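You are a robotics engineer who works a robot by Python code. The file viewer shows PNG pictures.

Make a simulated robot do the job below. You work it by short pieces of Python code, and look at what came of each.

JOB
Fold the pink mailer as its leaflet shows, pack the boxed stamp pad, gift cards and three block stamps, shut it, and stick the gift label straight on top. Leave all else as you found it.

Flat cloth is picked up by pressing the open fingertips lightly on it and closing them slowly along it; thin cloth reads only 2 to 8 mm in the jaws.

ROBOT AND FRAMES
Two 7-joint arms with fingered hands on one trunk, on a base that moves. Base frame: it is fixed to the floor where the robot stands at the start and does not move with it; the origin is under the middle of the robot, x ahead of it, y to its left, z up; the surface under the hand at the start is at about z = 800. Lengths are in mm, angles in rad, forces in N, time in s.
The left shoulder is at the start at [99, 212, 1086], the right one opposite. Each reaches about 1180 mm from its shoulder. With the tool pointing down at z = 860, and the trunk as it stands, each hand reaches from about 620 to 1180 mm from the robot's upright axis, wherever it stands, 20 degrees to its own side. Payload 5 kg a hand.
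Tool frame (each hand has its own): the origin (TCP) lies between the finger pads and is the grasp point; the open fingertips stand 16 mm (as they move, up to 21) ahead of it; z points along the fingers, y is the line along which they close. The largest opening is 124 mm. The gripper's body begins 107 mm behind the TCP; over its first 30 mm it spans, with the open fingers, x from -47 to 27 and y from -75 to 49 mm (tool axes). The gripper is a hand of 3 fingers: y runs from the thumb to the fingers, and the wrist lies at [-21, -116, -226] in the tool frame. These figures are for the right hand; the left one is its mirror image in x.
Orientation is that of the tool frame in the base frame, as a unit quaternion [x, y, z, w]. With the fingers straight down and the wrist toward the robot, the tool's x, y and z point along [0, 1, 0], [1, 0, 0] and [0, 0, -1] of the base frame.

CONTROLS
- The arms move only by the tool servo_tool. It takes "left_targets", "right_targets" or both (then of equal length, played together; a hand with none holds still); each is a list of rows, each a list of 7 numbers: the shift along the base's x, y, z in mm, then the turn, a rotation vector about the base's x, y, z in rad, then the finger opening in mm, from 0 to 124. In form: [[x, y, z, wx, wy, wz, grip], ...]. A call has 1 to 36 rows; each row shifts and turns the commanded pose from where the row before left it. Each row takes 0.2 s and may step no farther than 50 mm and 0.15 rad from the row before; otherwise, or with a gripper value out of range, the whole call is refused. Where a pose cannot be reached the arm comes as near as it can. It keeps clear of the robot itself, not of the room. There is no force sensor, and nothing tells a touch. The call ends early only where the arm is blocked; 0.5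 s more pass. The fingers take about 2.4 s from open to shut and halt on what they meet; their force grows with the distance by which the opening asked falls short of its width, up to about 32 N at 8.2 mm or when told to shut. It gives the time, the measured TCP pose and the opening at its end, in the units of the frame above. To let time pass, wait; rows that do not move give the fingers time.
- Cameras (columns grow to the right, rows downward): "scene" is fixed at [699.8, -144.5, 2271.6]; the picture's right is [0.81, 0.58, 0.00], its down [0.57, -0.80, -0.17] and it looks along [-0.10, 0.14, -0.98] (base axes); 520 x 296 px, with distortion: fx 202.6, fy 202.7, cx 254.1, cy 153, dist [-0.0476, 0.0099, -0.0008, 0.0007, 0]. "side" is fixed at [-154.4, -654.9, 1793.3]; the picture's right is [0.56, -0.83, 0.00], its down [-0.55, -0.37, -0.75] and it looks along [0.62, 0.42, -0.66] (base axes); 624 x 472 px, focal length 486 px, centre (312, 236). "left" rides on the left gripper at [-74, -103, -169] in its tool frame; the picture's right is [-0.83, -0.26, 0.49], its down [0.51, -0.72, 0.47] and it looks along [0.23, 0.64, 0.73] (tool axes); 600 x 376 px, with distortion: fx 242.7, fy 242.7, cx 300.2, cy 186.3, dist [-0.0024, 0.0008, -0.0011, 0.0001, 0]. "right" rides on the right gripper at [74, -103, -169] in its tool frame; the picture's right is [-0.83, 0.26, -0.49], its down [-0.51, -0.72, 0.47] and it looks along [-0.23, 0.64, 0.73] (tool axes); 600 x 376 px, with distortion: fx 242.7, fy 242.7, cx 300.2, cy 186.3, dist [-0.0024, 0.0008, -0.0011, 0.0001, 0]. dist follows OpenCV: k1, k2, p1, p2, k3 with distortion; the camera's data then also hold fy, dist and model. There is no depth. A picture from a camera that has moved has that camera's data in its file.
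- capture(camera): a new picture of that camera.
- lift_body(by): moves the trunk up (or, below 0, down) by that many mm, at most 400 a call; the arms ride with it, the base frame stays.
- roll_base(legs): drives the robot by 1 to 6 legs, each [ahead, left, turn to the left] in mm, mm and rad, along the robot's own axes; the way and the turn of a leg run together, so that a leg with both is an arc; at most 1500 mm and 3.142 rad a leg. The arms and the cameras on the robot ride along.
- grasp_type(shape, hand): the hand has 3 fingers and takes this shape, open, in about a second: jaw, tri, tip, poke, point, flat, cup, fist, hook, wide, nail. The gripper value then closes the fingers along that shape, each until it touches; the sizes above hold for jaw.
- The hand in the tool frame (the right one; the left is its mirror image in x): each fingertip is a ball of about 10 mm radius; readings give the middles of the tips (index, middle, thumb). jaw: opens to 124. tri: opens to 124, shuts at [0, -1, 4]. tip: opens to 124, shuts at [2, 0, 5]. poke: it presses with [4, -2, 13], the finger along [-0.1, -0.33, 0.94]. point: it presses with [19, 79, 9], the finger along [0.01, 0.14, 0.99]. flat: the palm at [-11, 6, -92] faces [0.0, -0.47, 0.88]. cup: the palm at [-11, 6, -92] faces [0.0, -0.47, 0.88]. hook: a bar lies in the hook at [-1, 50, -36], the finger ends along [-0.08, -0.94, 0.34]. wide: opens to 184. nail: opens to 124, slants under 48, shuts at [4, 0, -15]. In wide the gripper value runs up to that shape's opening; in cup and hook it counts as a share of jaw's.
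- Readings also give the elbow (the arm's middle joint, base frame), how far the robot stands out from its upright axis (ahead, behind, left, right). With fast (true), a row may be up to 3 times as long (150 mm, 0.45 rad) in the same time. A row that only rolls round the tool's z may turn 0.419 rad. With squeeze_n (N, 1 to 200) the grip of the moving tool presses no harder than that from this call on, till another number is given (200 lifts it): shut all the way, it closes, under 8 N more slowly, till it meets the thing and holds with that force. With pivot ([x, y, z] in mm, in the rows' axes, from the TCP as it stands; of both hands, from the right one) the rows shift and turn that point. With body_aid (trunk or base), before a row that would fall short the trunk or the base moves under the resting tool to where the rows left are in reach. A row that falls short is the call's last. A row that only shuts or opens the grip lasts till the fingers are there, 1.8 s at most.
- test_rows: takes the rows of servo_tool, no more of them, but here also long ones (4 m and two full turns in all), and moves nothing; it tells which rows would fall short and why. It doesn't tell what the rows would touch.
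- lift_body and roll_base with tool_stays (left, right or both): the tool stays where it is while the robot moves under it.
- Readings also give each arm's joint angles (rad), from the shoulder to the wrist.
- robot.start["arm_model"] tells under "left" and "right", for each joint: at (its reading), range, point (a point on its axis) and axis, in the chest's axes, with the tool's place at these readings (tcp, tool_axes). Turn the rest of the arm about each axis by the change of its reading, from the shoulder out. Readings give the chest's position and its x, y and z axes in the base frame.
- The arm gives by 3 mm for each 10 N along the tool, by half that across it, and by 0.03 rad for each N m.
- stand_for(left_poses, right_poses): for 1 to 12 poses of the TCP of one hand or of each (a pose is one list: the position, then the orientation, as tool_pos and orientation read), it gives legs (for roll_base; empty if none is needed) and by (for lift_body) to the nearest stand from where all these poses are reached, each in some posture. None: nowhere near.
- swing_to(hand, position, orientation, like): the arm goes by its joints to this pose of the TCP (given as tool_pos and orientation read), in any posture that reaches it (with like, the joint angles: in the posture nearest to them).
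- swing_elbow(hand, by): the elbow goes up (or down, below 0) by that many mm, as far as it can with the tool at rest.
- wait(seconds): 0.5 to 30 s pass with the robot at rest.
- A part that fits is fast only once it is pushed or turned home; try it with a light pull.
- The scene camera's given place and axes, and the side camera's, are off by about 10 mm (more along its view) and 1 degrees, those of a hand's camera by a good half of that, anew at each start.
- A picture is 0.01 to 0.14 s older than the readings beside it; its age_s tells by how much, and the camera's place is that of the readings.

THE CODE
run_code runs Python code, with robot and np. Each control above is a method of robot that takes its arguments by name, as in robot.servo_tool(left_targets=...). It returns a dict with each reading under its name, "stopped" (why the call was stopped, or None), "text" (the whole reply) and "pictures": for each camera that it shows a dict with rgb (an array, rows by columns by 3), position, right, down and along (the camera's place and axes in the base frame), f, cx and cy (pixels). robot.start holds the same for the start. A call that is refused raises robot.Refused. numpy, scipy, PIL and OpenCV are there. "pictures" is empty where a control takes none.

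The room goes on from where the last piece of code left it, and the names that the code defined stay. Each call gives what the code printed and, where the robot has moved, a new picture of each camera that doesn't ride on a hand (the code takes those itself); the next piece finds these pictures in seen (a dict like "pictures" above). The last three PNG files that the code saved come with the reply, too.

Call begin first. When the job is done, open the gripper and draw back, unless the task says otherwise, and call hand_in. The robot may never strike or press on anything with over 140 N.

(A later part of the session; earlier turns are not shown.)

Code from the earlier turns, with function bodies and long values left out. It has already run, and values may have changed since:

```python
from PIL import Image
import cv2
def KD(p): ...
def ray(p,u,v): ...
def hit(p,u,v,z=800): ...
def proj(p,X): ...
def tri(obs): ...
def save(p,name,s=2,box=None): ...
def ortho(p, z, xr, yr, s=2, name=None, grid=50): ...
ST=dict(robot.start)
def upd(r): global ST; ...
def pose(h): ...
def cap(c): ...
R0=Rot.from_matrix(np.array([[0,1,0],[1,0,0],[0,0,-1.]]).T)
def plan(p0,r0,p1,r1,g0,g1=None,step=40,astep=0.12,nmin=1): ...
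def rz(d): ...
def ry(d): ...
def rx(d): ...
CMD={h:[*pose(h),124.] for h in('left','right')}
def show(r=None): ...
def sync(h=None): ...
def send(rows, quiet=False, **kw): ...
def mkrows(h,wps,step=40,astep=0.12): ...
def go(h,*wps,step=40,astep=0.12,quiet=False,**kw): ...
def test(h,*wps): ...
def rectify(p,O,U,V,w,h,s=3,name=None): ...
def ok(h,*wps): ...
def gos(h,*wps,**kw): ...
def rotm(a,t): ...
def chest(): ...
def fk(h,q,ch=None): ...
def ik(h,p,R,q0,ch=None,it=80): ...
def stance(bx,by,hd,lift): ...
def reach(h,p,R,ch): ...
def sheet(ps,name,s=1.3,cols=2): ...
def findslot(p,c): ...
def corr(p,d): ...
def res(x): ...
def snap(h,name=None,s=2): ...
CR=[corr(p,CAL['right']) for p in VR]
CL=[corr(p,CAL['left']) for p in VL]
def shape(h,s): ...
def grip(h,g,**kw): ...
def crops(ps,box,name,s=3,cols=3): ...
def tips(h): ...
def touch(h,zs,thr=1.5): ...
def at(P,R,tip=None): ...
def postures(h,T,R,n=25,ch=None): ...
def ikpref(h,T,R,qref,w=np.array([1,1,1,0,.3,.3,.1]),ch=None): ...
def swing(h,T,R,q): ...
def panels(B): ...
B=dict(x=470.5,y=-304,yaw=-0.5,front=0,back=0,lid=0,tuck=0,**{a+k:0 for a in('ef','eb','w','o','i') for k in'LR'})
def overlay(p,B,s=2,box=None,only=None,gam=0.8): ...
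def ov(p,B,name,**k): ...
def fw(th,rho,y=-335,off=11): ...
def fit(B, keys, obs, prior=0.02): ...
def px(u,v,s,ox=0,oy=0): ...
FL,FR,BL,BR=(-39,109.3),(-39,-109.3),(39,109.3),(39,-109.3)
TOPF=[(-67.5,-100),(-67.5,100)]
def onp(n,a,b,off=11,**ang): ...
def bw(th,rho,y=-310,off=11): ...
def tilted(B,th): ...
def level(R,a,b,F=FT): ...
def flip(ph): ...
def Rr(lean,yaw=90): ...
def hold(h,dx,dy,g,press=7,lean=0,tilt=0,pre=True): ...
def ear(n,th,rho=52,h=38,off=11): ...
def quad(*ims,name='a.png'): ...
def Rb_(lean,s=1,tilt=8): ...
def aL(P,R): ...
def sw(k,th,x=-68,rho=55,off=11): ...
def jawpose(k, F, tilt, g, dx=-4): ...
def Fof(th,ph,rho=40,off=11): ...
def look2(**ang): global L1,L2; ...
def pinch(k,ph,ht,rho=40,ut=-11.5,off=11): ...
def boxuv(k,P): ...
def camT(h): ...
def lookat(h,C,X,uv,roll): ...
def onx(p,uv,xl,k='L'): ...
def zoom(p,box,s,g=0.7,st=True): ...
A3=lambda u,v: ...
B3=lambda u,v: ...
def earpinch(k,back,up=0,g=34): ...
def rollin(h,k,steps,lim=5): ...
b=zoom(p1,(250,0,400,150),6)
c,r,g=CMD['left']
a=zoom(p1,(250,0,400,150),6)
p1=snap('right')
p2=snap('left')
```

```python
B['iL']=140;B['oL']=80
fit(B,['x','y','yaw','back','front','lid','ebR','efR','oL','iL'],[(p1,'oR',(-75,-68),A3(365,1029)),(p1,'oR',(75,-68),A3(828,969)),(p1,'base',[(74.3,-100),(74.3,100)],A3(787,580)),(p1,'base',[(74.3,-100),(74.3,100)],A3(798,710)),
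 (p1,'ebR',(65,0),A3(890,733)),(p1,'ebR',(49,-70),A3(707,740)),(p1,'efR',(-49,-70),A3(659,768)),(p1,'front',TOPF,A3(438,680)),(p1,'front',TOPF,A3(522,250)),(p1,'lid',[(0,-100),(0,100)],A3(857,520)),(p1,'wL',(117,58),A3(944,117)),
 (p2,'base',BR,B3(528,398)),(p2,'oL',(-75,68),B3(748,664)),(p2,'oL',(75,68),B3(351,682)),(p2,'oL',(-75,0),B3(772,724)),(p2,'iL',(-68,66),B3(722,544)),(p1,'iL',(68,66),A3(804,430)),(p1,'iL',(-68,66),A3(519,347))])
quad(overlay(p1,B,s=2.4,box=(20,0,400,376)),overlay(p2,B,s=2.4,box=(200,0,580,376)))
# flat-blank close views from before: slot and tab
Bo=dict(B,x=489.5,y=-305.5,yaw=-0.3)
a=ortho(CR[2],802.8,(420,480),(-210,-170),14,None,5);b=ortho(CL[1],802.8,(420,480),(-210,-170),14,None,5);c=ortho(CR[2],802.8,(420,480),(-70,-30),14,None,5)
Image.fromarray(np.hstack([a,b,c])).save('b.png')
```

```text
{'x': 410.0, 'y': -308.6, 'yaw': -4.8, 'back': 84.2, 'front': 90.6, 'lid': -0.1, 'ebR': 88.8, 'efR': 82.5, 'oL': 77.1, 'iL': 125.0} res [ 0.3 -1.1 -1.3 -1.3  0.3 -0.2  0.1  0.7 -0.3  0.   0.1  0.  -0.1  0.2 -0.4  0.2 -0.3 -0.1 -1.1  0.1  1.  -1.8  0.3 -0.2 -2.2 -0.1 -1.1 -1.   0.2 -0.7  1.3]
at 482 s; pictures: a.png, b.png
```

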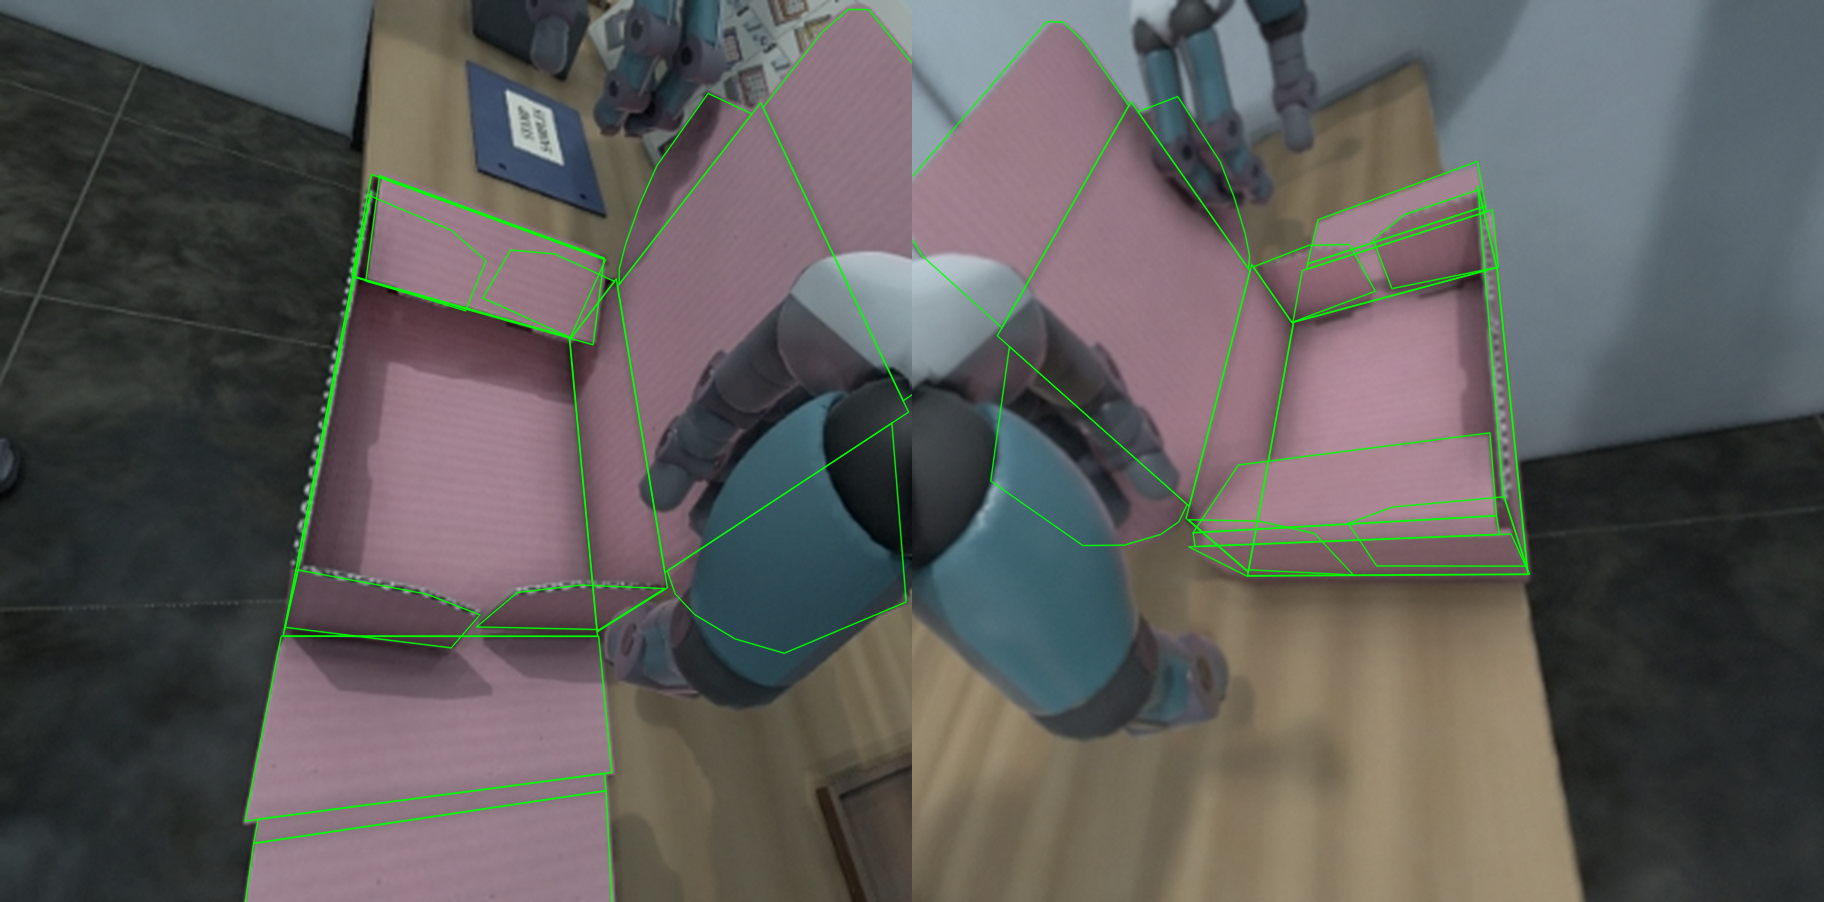

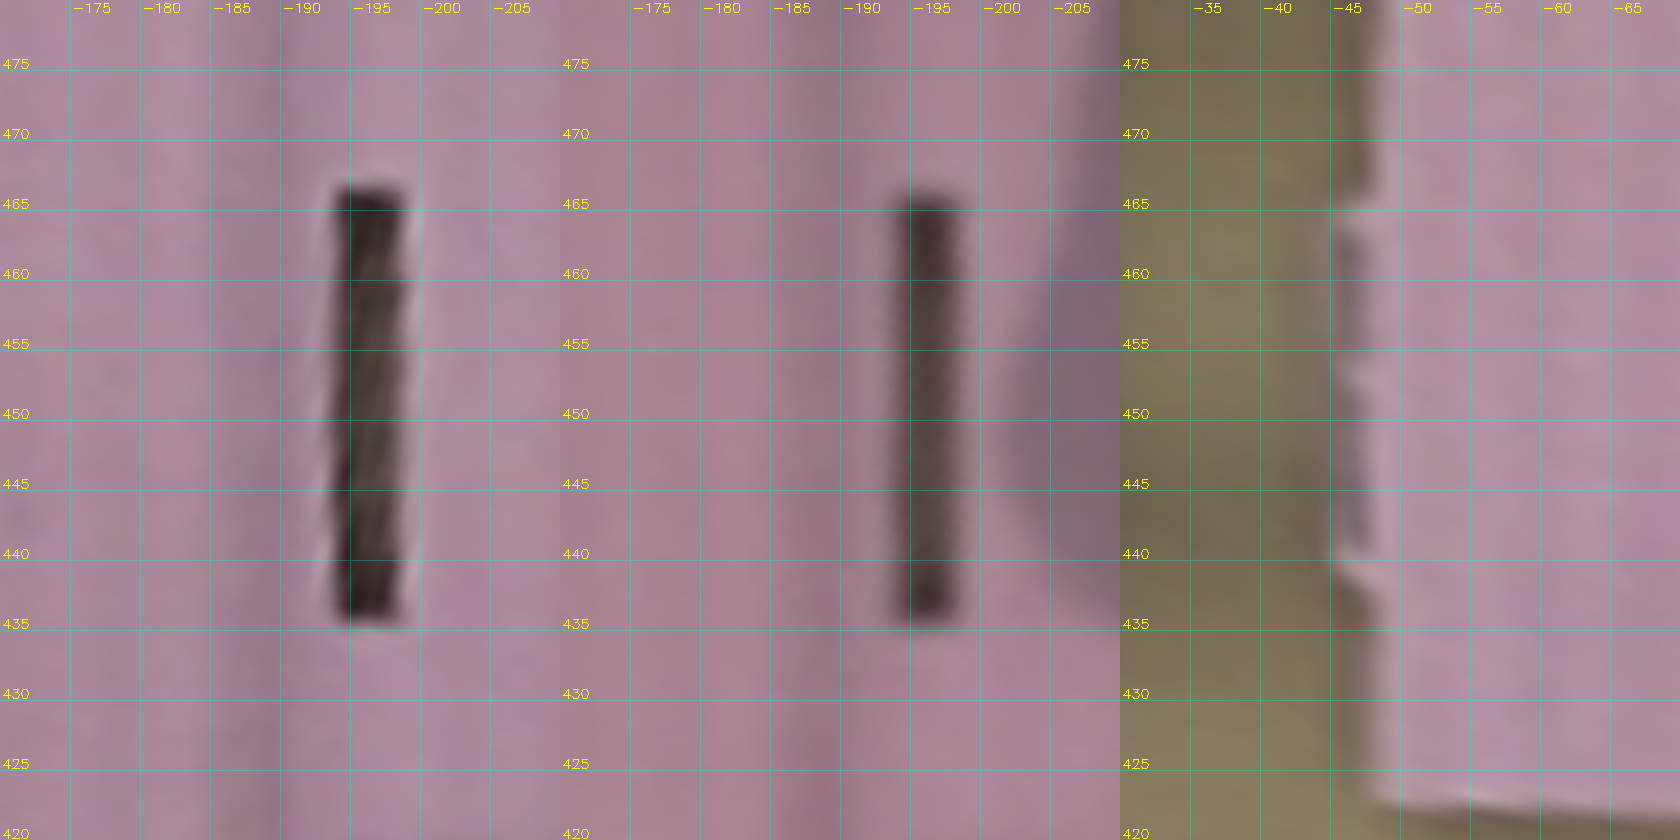

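```python
def hold(h,dx,dy,g,press=7,lean=0,tilt=0,yaw=90,top=900):
    s=1 if h=='right' else -1
    R=rz(B['yaw'])*ry(lean)*rz(yaw*s)*ry(-tilt)*R0
    P=np.array([B['x'],B['y'],0])+rz(B['yaw']).apply([dx,dy,0])
    gos(h,(P+[0,0,top],R,g),(P+[0,0,845],R,g,20),quiet=True);upd(robot.wait(seconds=0.6))
    f=R.apply(np.array(ST[h+'_fingertips']));z=813.8-f[:,2].min()
    go(h,(P+[0,0,z+5],R,g,10),(P+[0,0,z-press],R,g,4))
gos('left',([430,-100,940],rz(-80)*ry(-25)*R0),quiet=True)
hold('right',-8,-48,42,press=6,lean=-4,yaw=68,top=925)
sh=rz(B['yaw']).apply([0,1,0])
p0=pinch('L',122,40,52,-9,22)
gos('left',(p0[0]+sh*22+[0,0,55],p0[1],p0[2]),(p0[0]+sh*18+[0,0,6],p0[1],p0[2]),step=20,quiet=True)
go('left',p0,step=4,quiet=True)
okk=rollin('left','L',[(130,38,52,-9,11),(142,33,52,-9,11),(153,28,53,-9,11),(163,22,53,-9,11),(172,18,53,-9,11),(180,16,53,-9,11)],lim=7)
p1=snap('right');a=overlay(p1,None,s=6,box=(200,40,350,190),gam=0.6)
grip('left',0);upd(robot.wait(seconds=1));print(ST['left_finger_gap'],boxuv('L',tips('left')));show()
p1=snap('right');b=overlay(p1,None,s=6,box=(200,40,350,190),gam=0.6);quad(a,b)
```

```text
left [429.6 -96.8 942.5] cmd-err [-0.4  3.2  2.5] ang 0.005 gap 55.0 elb [345.8, 476.8, 1324.8]
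right [ 396.9 -355.   819. ] cmd-err [-1.2  0.7  6.3] ang 0.011 gap 40.5 elb [12.0, -688.6, 1223.2]
130 err [0.8 1.5 1.2] gap 44.1 /43 F [51.8 47.1] want [53.7 46.2] T [-13.  40.]
142 err [0.4 2.4 1.9] gap 31.4 /37 F [42.3 37.2] want [47.8 36.2] T [-9.9 36.3]
153 err [0.1 2.4 1.6] gap 30.3 /30 F [37.8 29.3] want [41.2 27.5] T [-10.4  31. ]
163 err [0.  2.8 3.9] gap 24.2 /22 F [28.9 26. ] want [33.4 21.6] T [-8.9 28.1]
172 err [0.3 3.2 4.3] gap 20.4 /15 F [21.5 23.6] want [25.8 17.6] T [-9.2 25.8]
180 err [-0.4  1.7  6.9] gap 17.0 /8 F [17.5 23.8] want [18.5 15. ] T [-8.2 26.7]
gap 17.0 [[-8.4, 14.0, 3.1], [15.9, 14.9, 2.2], [0.1, -11.4, 0.6]]
17.2 [[ 17.2  23.3 -12.7]
 [ 18.   24.3  11.6]
 [ -8.1  26.7  -4.4]]
left [ 415.  -196.4  828.9] cmd-err [-0.3  1.6  6.9] ang 0.009 gap 17.2 elb [404.5, 193.1, 1394.2]
right [ 396.3 -355.9  820.8] cmd-err [-1.8 -0.2  8.1] ang 0.015 gap 40.5 elb [9.5, -688.1, 1226.0]
at 503 s; pictures: scene, side, a.png
```

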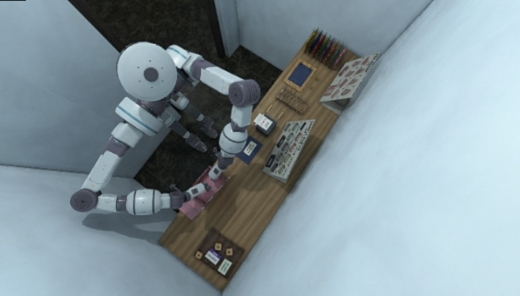

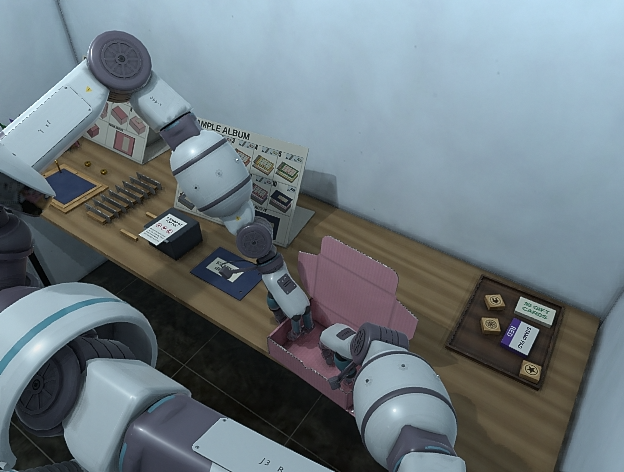

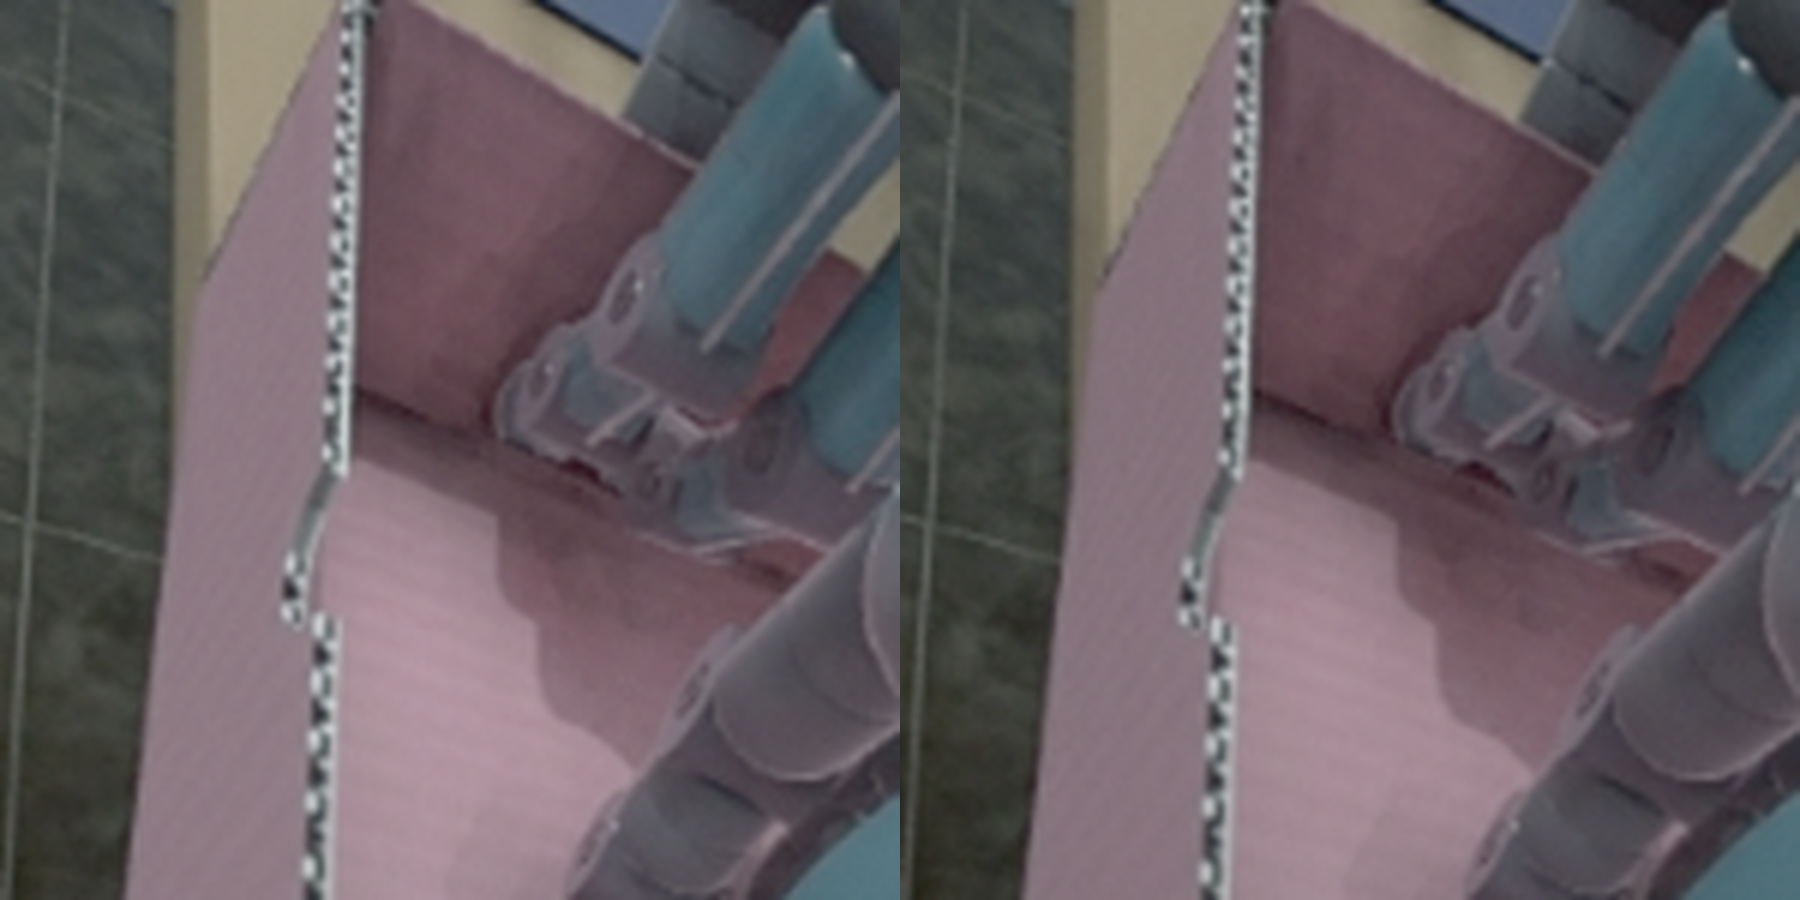

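```python
q0=snap('left')
go('left',(None,None,8),(None,None,12),(None,None,16),(None,None,20),(None,None,24),quiet=True);upd(robot.wait(seconds=0.7));show();print(boxuv('L',tips('left')))
q1=snap('left');r1=snap('right')
go('left',(CMD['left'][0]+[0,0,4],None,34),(None,None,44),(None,None,54),quiet=True);upd(robot.wait(seconds=0.7));print(boxuv('L',tips('left')))
q2=snap('left');r2=snap('right')
quad(*[overlay(q,None,s=5,box=(250,130,430,290),gam=0.7) for q in(q0,q2)],*[overlay(q,None,s=5,box=(200,10,380,170),gam=0.6) for q in(r1,r2)])
```

```text
left [ 416.7 -195.9  822.9] cmd-err [1.4 2.1 0.9] ang 0.006 gap 25.8 elb [406.5, 188.1, 1395.3]
right [ 396.8 -356.2  820.2] cmd-err [-1.3 -0.5  7.5] ang 0.015 gap 42.9 elb [13.6, -686.2, 1228.3]
[[ 22.3  17.  -11.9]
 [ 21.7  17.2  12.4]
 [-12.   21.2  -3.3]]
[[ 41.2  19.2 -11.8]
 [ 41.2  20.3  11.4]
 [-33.7  24.   -4. ]]
at 508 s; pictures: scene, side, a.png
```

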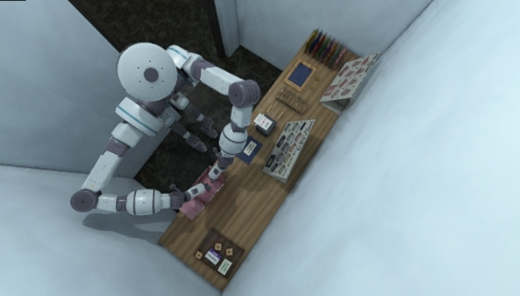

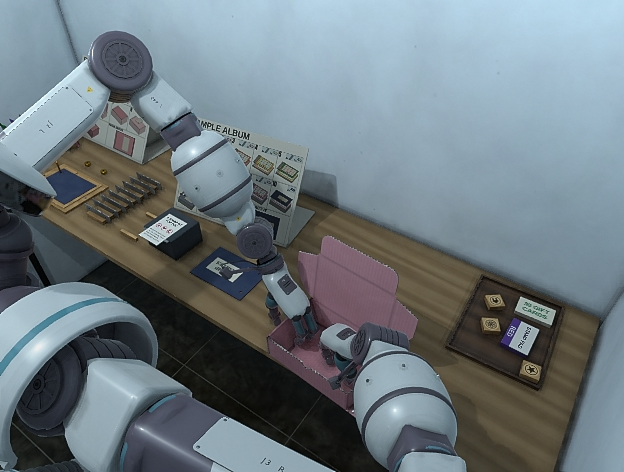

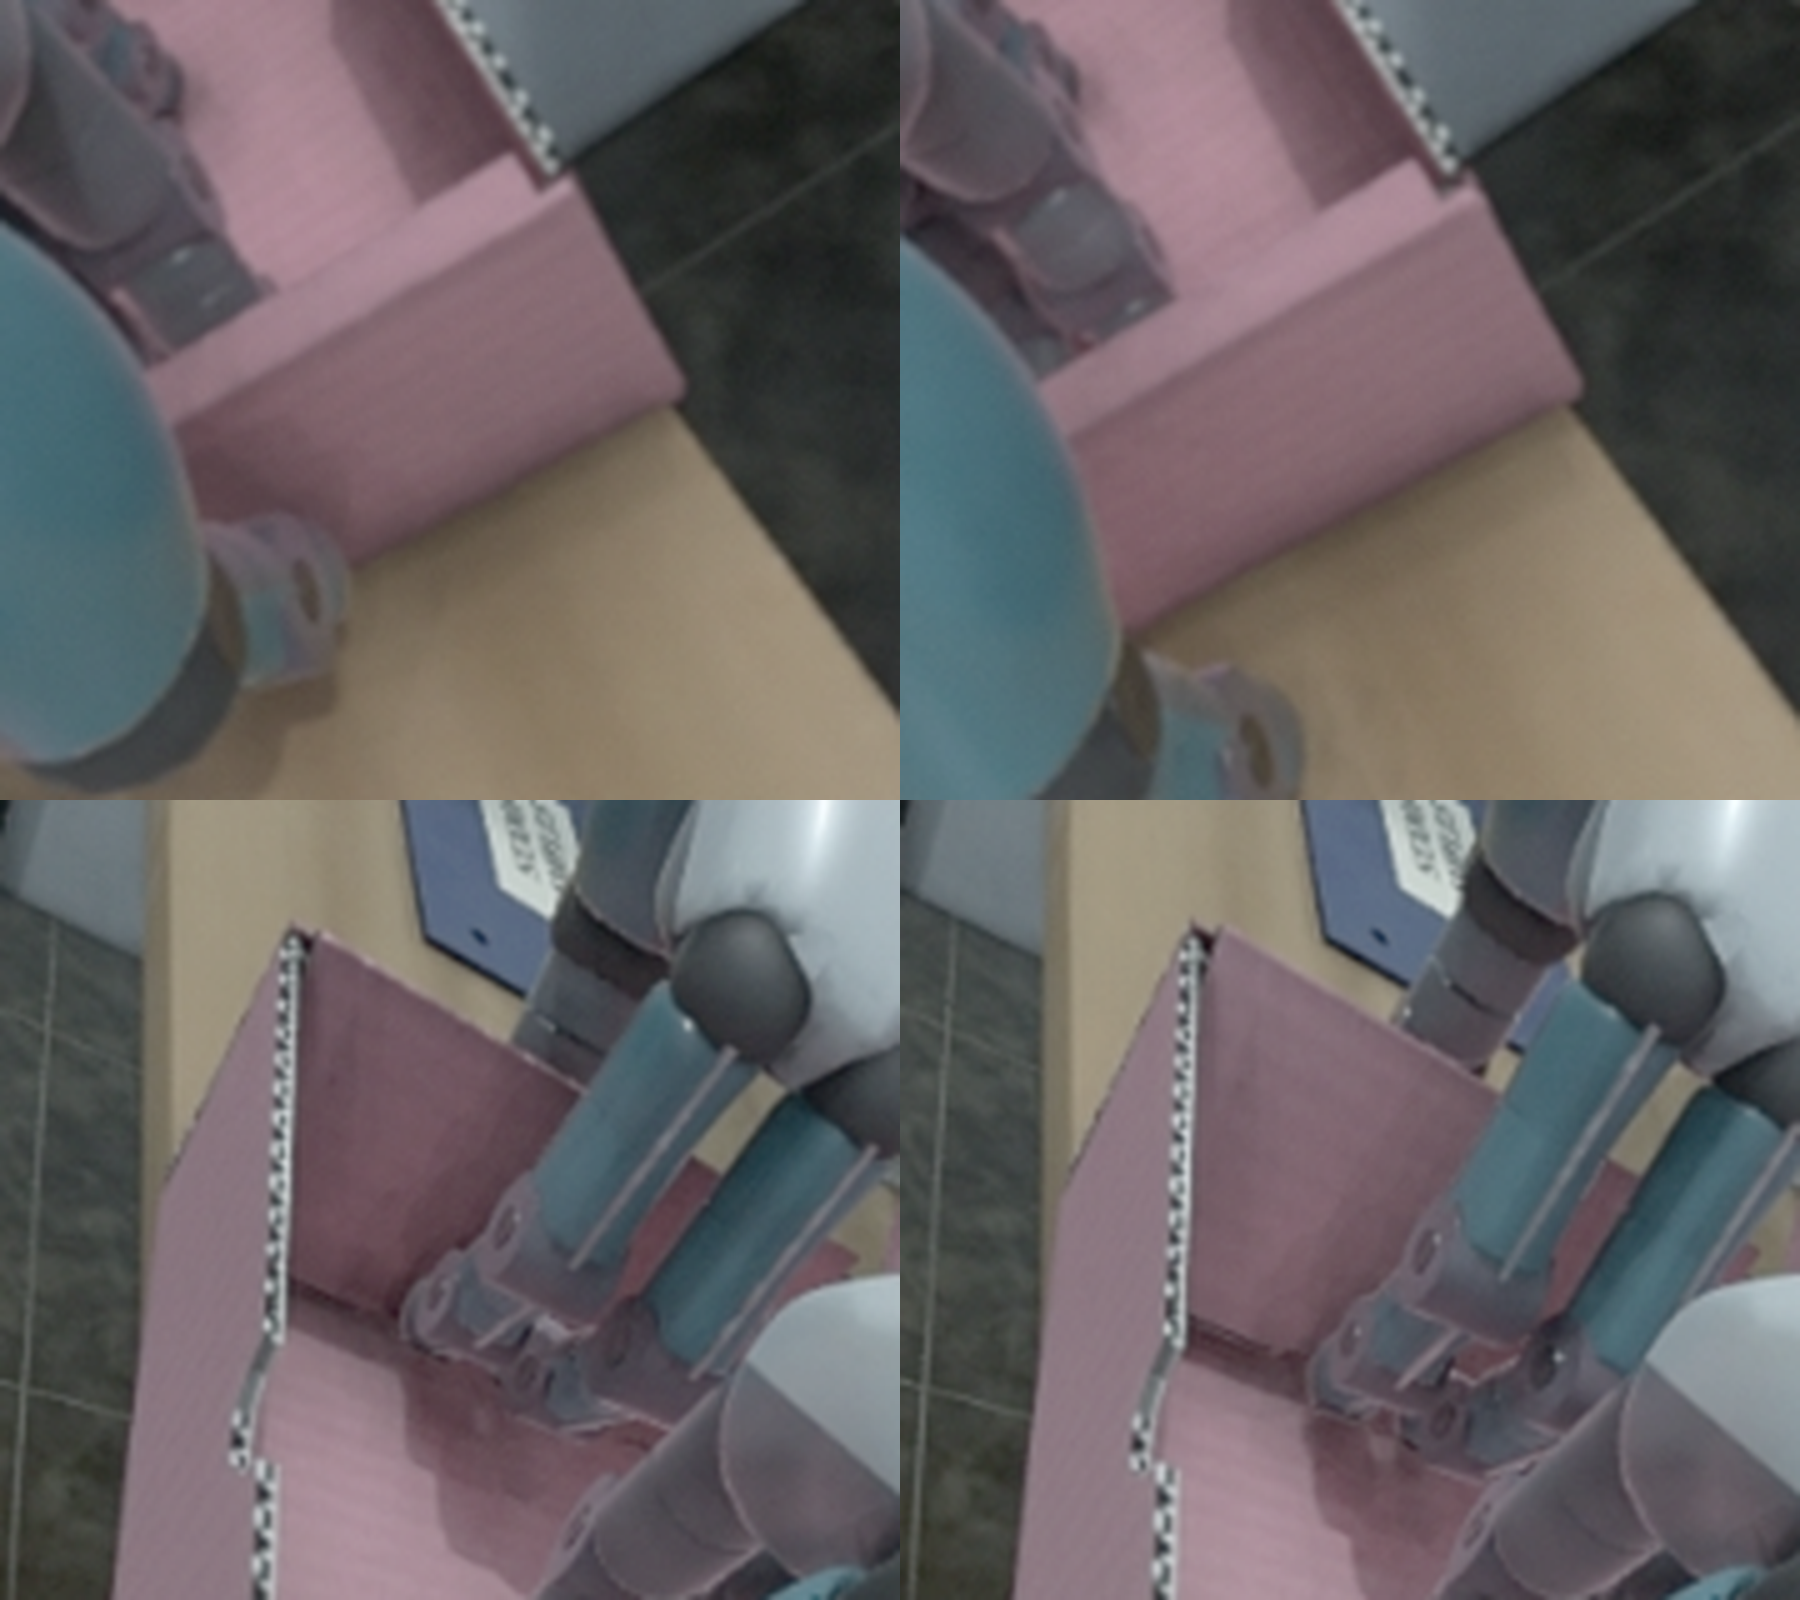

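```python
for uv in[(365,395),(420,412),(485,437),(790,585)]:
    print('foot',boxuv('L',hit(p1,*px(*uv,6,200,40),803)))
for uv in[(687,390),(500,490),(370,560)]:
    print('outer foot',boxuv('L',hit(q0,*px(*uv,5,250,130),801.5)))
for uv in[(515,155),(300,280)]:
    print('crease2',boxuv('L',hit(q0,*px(*uv,5,250,130),871)))
for uv in[(575,188),(300,350)]:
    print('crease1',boxuv('L',hit(q0,*px(*uv,5,250,130),871)))
b=dict(B,oL=90,iL=180)
im=overlay(p1,b,s=9,box=(240,20,350,150),gam=0.5,only=['base','iL'])
P=panels(b);_,R,o=P['base']
for xs in(-39,39):
    uv=(proj(p1,o+R.apply([[xs+i*15,115.5-j,0.8] for i,j in[(-1,4.5),(1,4.5),(1,9.5),(-1,9.5)]]))+0.5-[240,20])*9-0.5
    cv2.polylines(im,[uv.round().astype(np.int32)],True,(255,255,0),1)
quad(im,overlay(p1,None,s=9,box=(240,20,350,150),gam=0.5))
```

```text
foot [[  8.7   1.  -40.5]]
foot [[  6.7   1.  -28.5]]
foot [[  5.7   1.  -13.6]]
foot [[10.3  1.  67.5]]
outer foot [[ -1.5  -0.5 -74.2]]
outer foot [[ -1.5  -0.5 -37.6]]
outer foot [[ -1.6  -0.5 -10.2]]
crease2 [[  7.7  69.  -70.3]]
crease2 [[  8.4  69.  -36.3]]
crease1 [[ -2.   69.  -74.6]]
crease1 [[ -1.9  69.  -32.6]]
at 508 s; pictures: a.png
```

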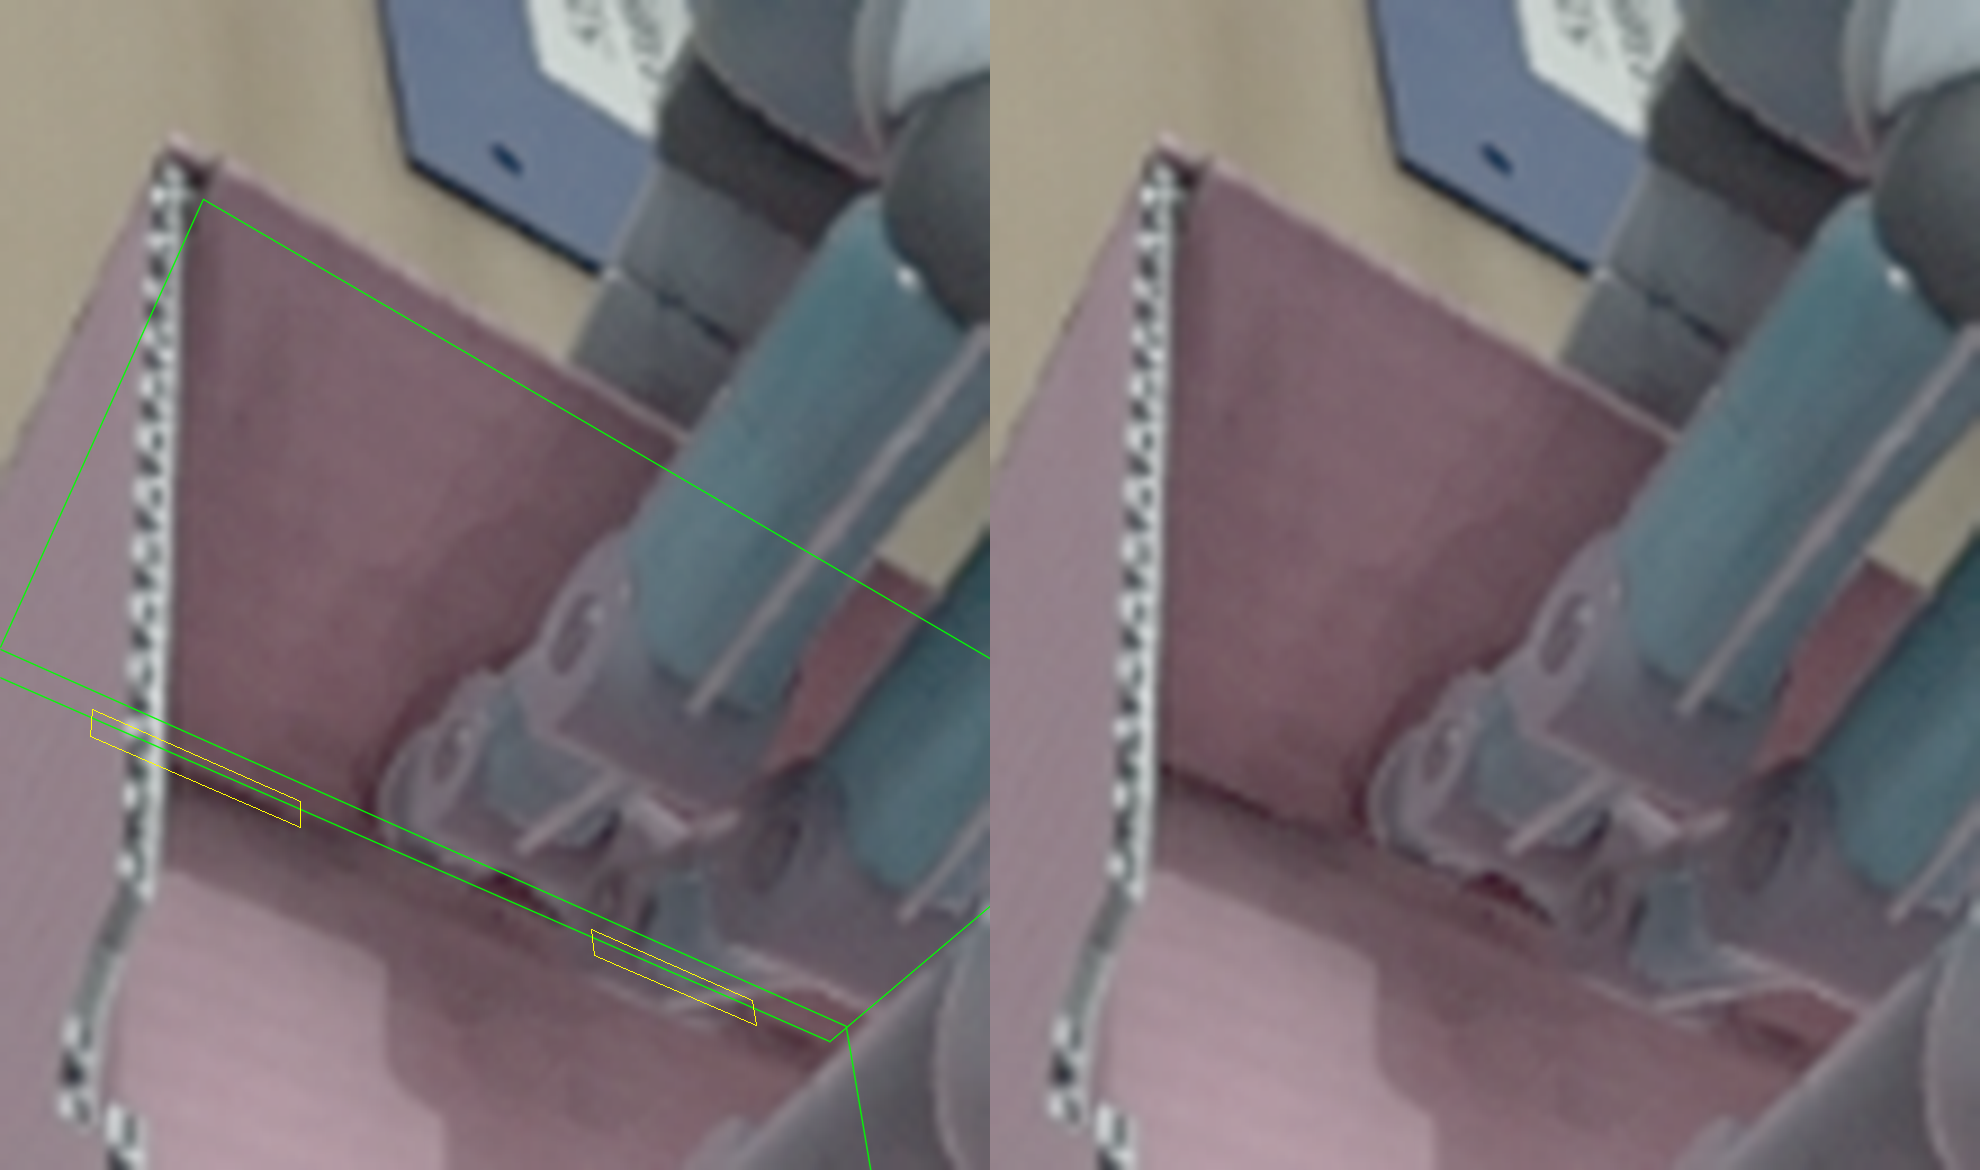

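```python
import inspect
show()
print(boxuv('L',tips('left')), boxuv('L',tips('right')))
a=snap('left');b=snap('right')
save(a,'a.png',2);save(b,'b.png',2)
c=cap('side');save(c,'c.png',2)
```

```text
left [ 415.6 -197.1  827.7] cmd-err [0.3 0.9 1.7] ang 0.006 gap 53.9 elb [405.7, 191.0, 1395.4]
right [ 396.6 -355.9  820.4] cmd-err [-1.5 -0.2  7.7] ang 0.017 gap 42.3 elb [12.6, -688.3, 1227.8]
[[ 41.2  19.2 -11.8]
 [ 41.2  20.3  11.4]
 [-33.7  24.   -4. ]] [[131.4  13.4  -6.4]
 [141.3  14.4  15.8]
 [193.5  13.8 -21.4]]
at 508 s; pictures: a.png, b.png, c.png
```

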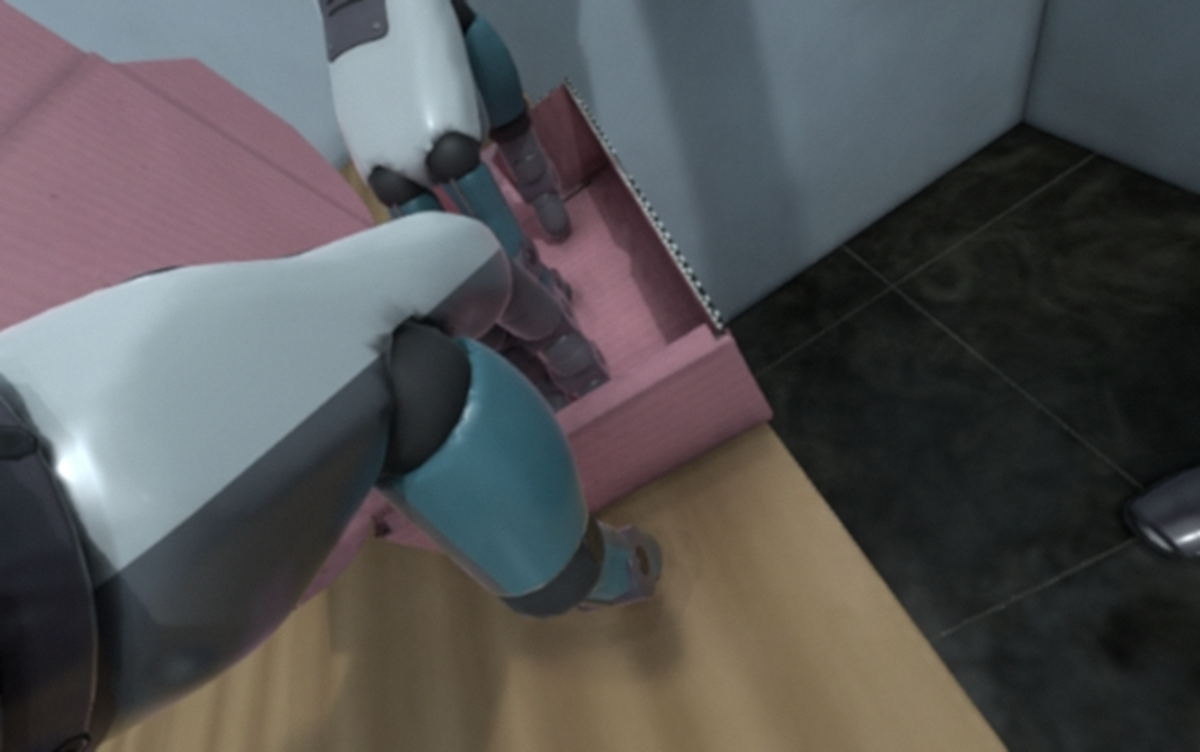

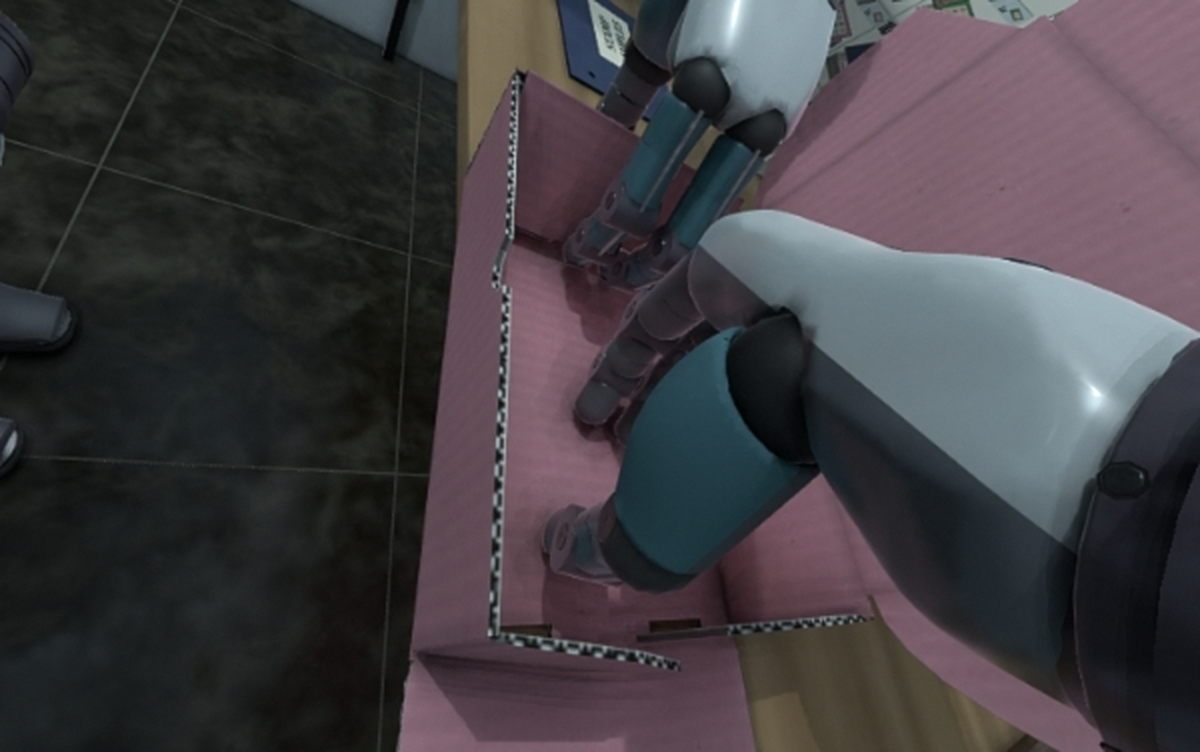

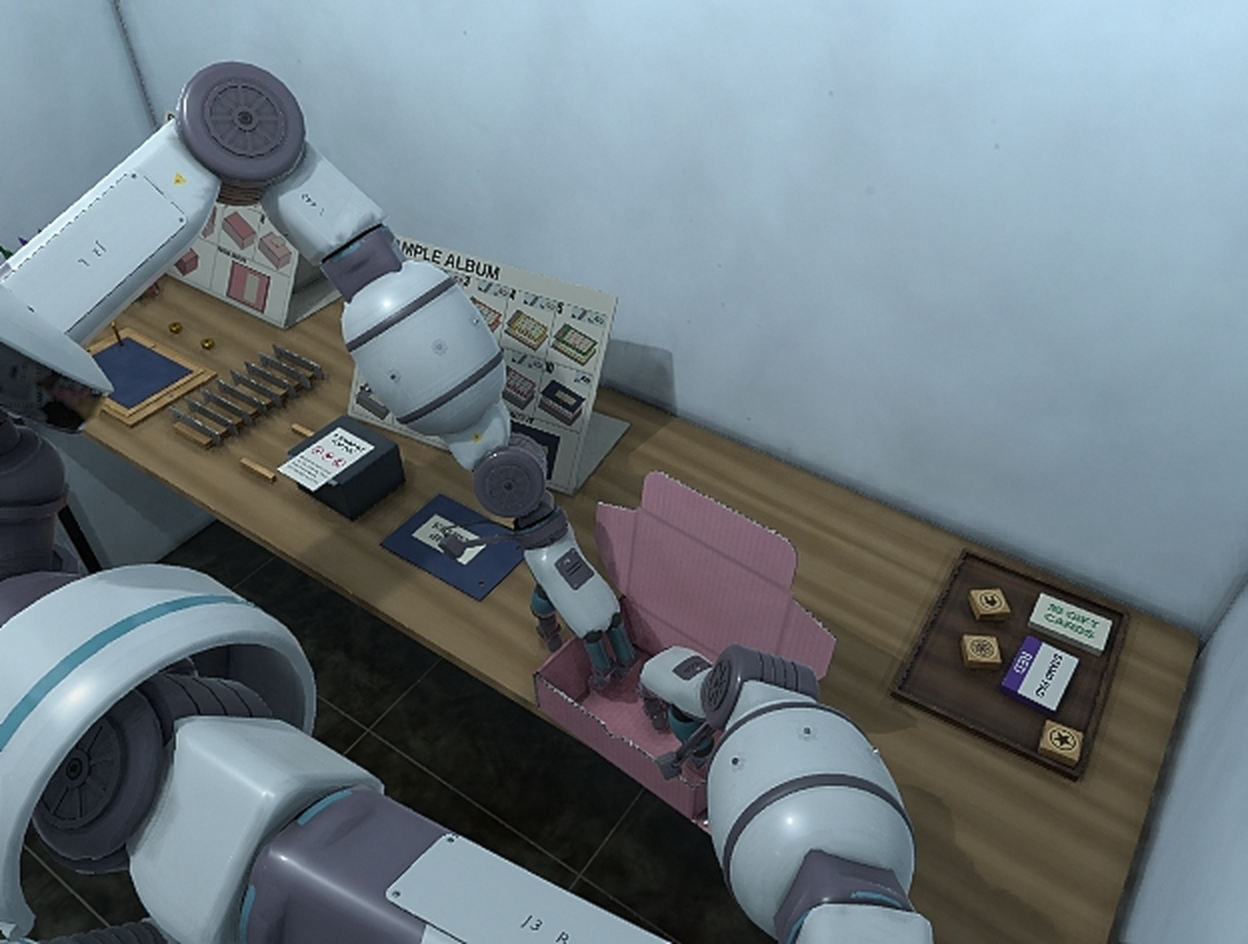

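```python
print(jawpose('L',(19,13.5),0,10))
P,R,_=jawpose('L',(18.5,19),0,9)
go('left',(P,R,26,4),quiet=True)
upd(robot.wait(seconds=0.8))
print(boxuv('L',tips('left')))
P,R,_=jawpose('L',(18.5,12.5),0,9)
go('left',(P,R,26,3),quiet=True)
upd(robot.wait(seconds=0.5));show()
print(boxuv('L',tips('left')))
grip('left',0,squeeze_n=200)
upd(robot.wait(seconds=1));show()
print(boxuv('L',tips('left')))
b=snap('right');a=snap('left')
quad(zoom(b,(230,20,380,160),5),zoom(a,(240,140,390,280),5))
```

```text
(array([ 415.4, -197.1,  820. ]), Rotation.from_matrix(array([[ 1. , -0.1,  0. ],
                            [-0.1, -1. , -0. ],
                            [ 0. ,  0. , -1. ]])), 10)
[[ 18.2  21.9 -12.6]
 [ 17.3  22.4  12.8]
 [ -7.6  24.9  -5.9]]
left [ 416.2 -195.7  820.1] cmd-err [0.8 1.4 1.1] ang 0.006 gap 25.5 elb [410.6, 202.3, 1381.4]
right [ 396.6 -356.   820.4] cmd-err [-1.5 -0.3  7.7] ang 0.017 gap 42.9 elb [11.4, -688.3, 1225.3]
[[ 25.4  13.  -11.6]
 [ 25.3  12.8  12.9]
 [-22.1  13.9  -3.4]]
gap 14.0 [[-8.1, 16.5, 2.6], [14.8, 17.6, 3.0], [0.4, -7.0, 2.1]]
left [ 416.2 -192.7  818.6] cmd-err [ 0.8  4.4 -0.4] ang 0.007 gap 13.6 elb [409.2, 204.8, 1381.7]
right [ 397.1 -356.3  820.4] cmd-err [-1.  -0.6  7.7] ang 0.015 gap 41.1 elb [10.3, -685.2, 1223.4]
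[[ 16.   13.9 -11.6]
 [ 16.3  12.9  12.4]
 [ -7.5  14.5  -3.2]]
at 514 s; pictures: scene, side, a.png
```

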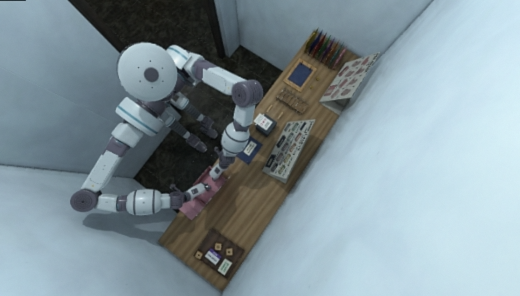

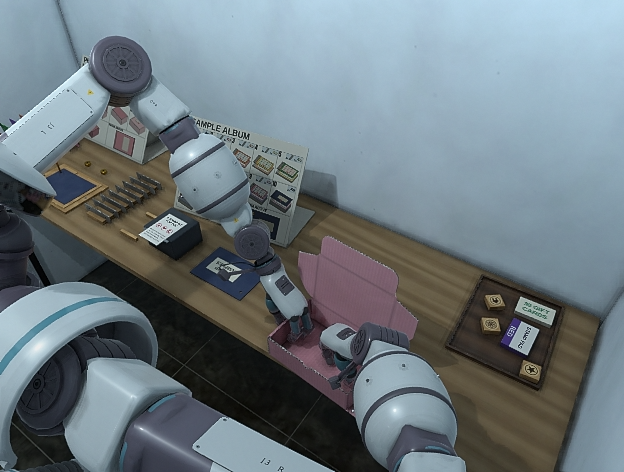

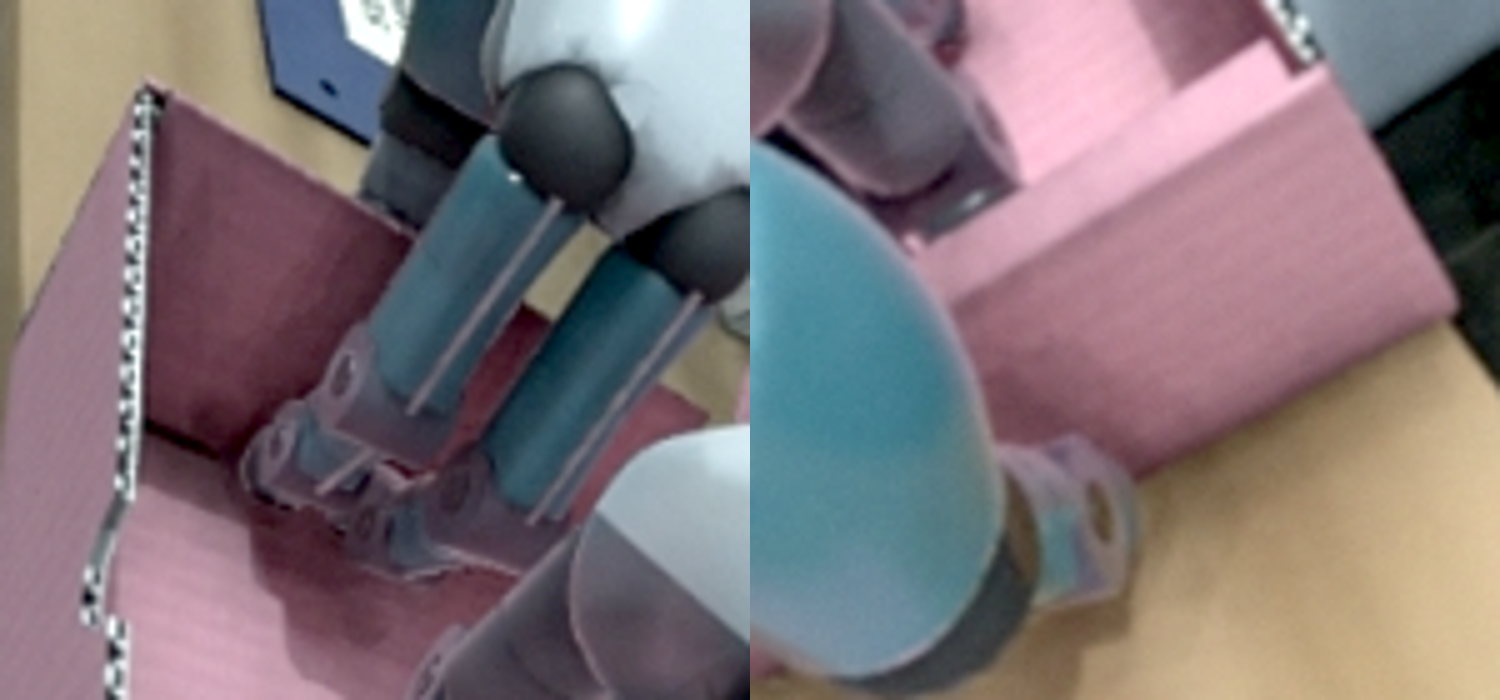

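```python
ims=[]
for d in (4,4,4):
    p=CMD['left'][0]+rz(B['yaw']).apply([0,d,0])
    go('left',(p,None,0,2),quiet=True);upd(robot.wait(seconds=0.6));show()
    print(boxuv('L',tips('left')))
    b=snap('right');ims.append(zoom(b,(230,20,380,160),4))
quad(*ims)
```

```text
left [ 416.3 -191.1  819.9] cmd-err [0.6 2.1 0.9] ang 0.006 gap 13.4 elb [412.0, 208.2, 1379.3]
right [ 397.6 -355.9  820.5] cmd-err [-0.5 -0.2  7.8] ang 0.011 gap 41.0 elb [10.3, -685.2, 1223.4]
[[ 15.1  13.6 -11.2]
 [ 15.3  14.4  12.1]
 [ -9.2  16.2  -3.9]]
left [ 415.3 -189.7  820. ] cmd-err [-0.7 -0.5  1. ] ang 0.006 gap 13.9 elb [413.4, 210.0, 1379.9]
right [ 398.  -354.9  820. ] cmd-err [-0.1  0.8  7.3] ang 0.011 gap 42.3 elb [10.3, -685.2, 1223.4]
[[ 14.2  13.2 -12.3]
 [ 14.3  15.1  10.4]
 [ -8.8  16.7  -4.5]]
left [ 415.4 -185.5  820.2] cmd-err [-1.  -0.3  1.2] ang 0.003 gap 13.3 elb [413.1, 214.5, 1380.8]
right [ 397.6 -352.5  820.3] cmd-err [-0.5  3.2  7.6] ang 0.007 gap 41.7 elb [11.6, -688.6, 1227.0]
[[ 10.   13.4 -12.6]
 [ 10.2  15.3  10.1]
 [-12.   16.2  -4. ]]
at 519 s; pictures: scene, side, a.png
```

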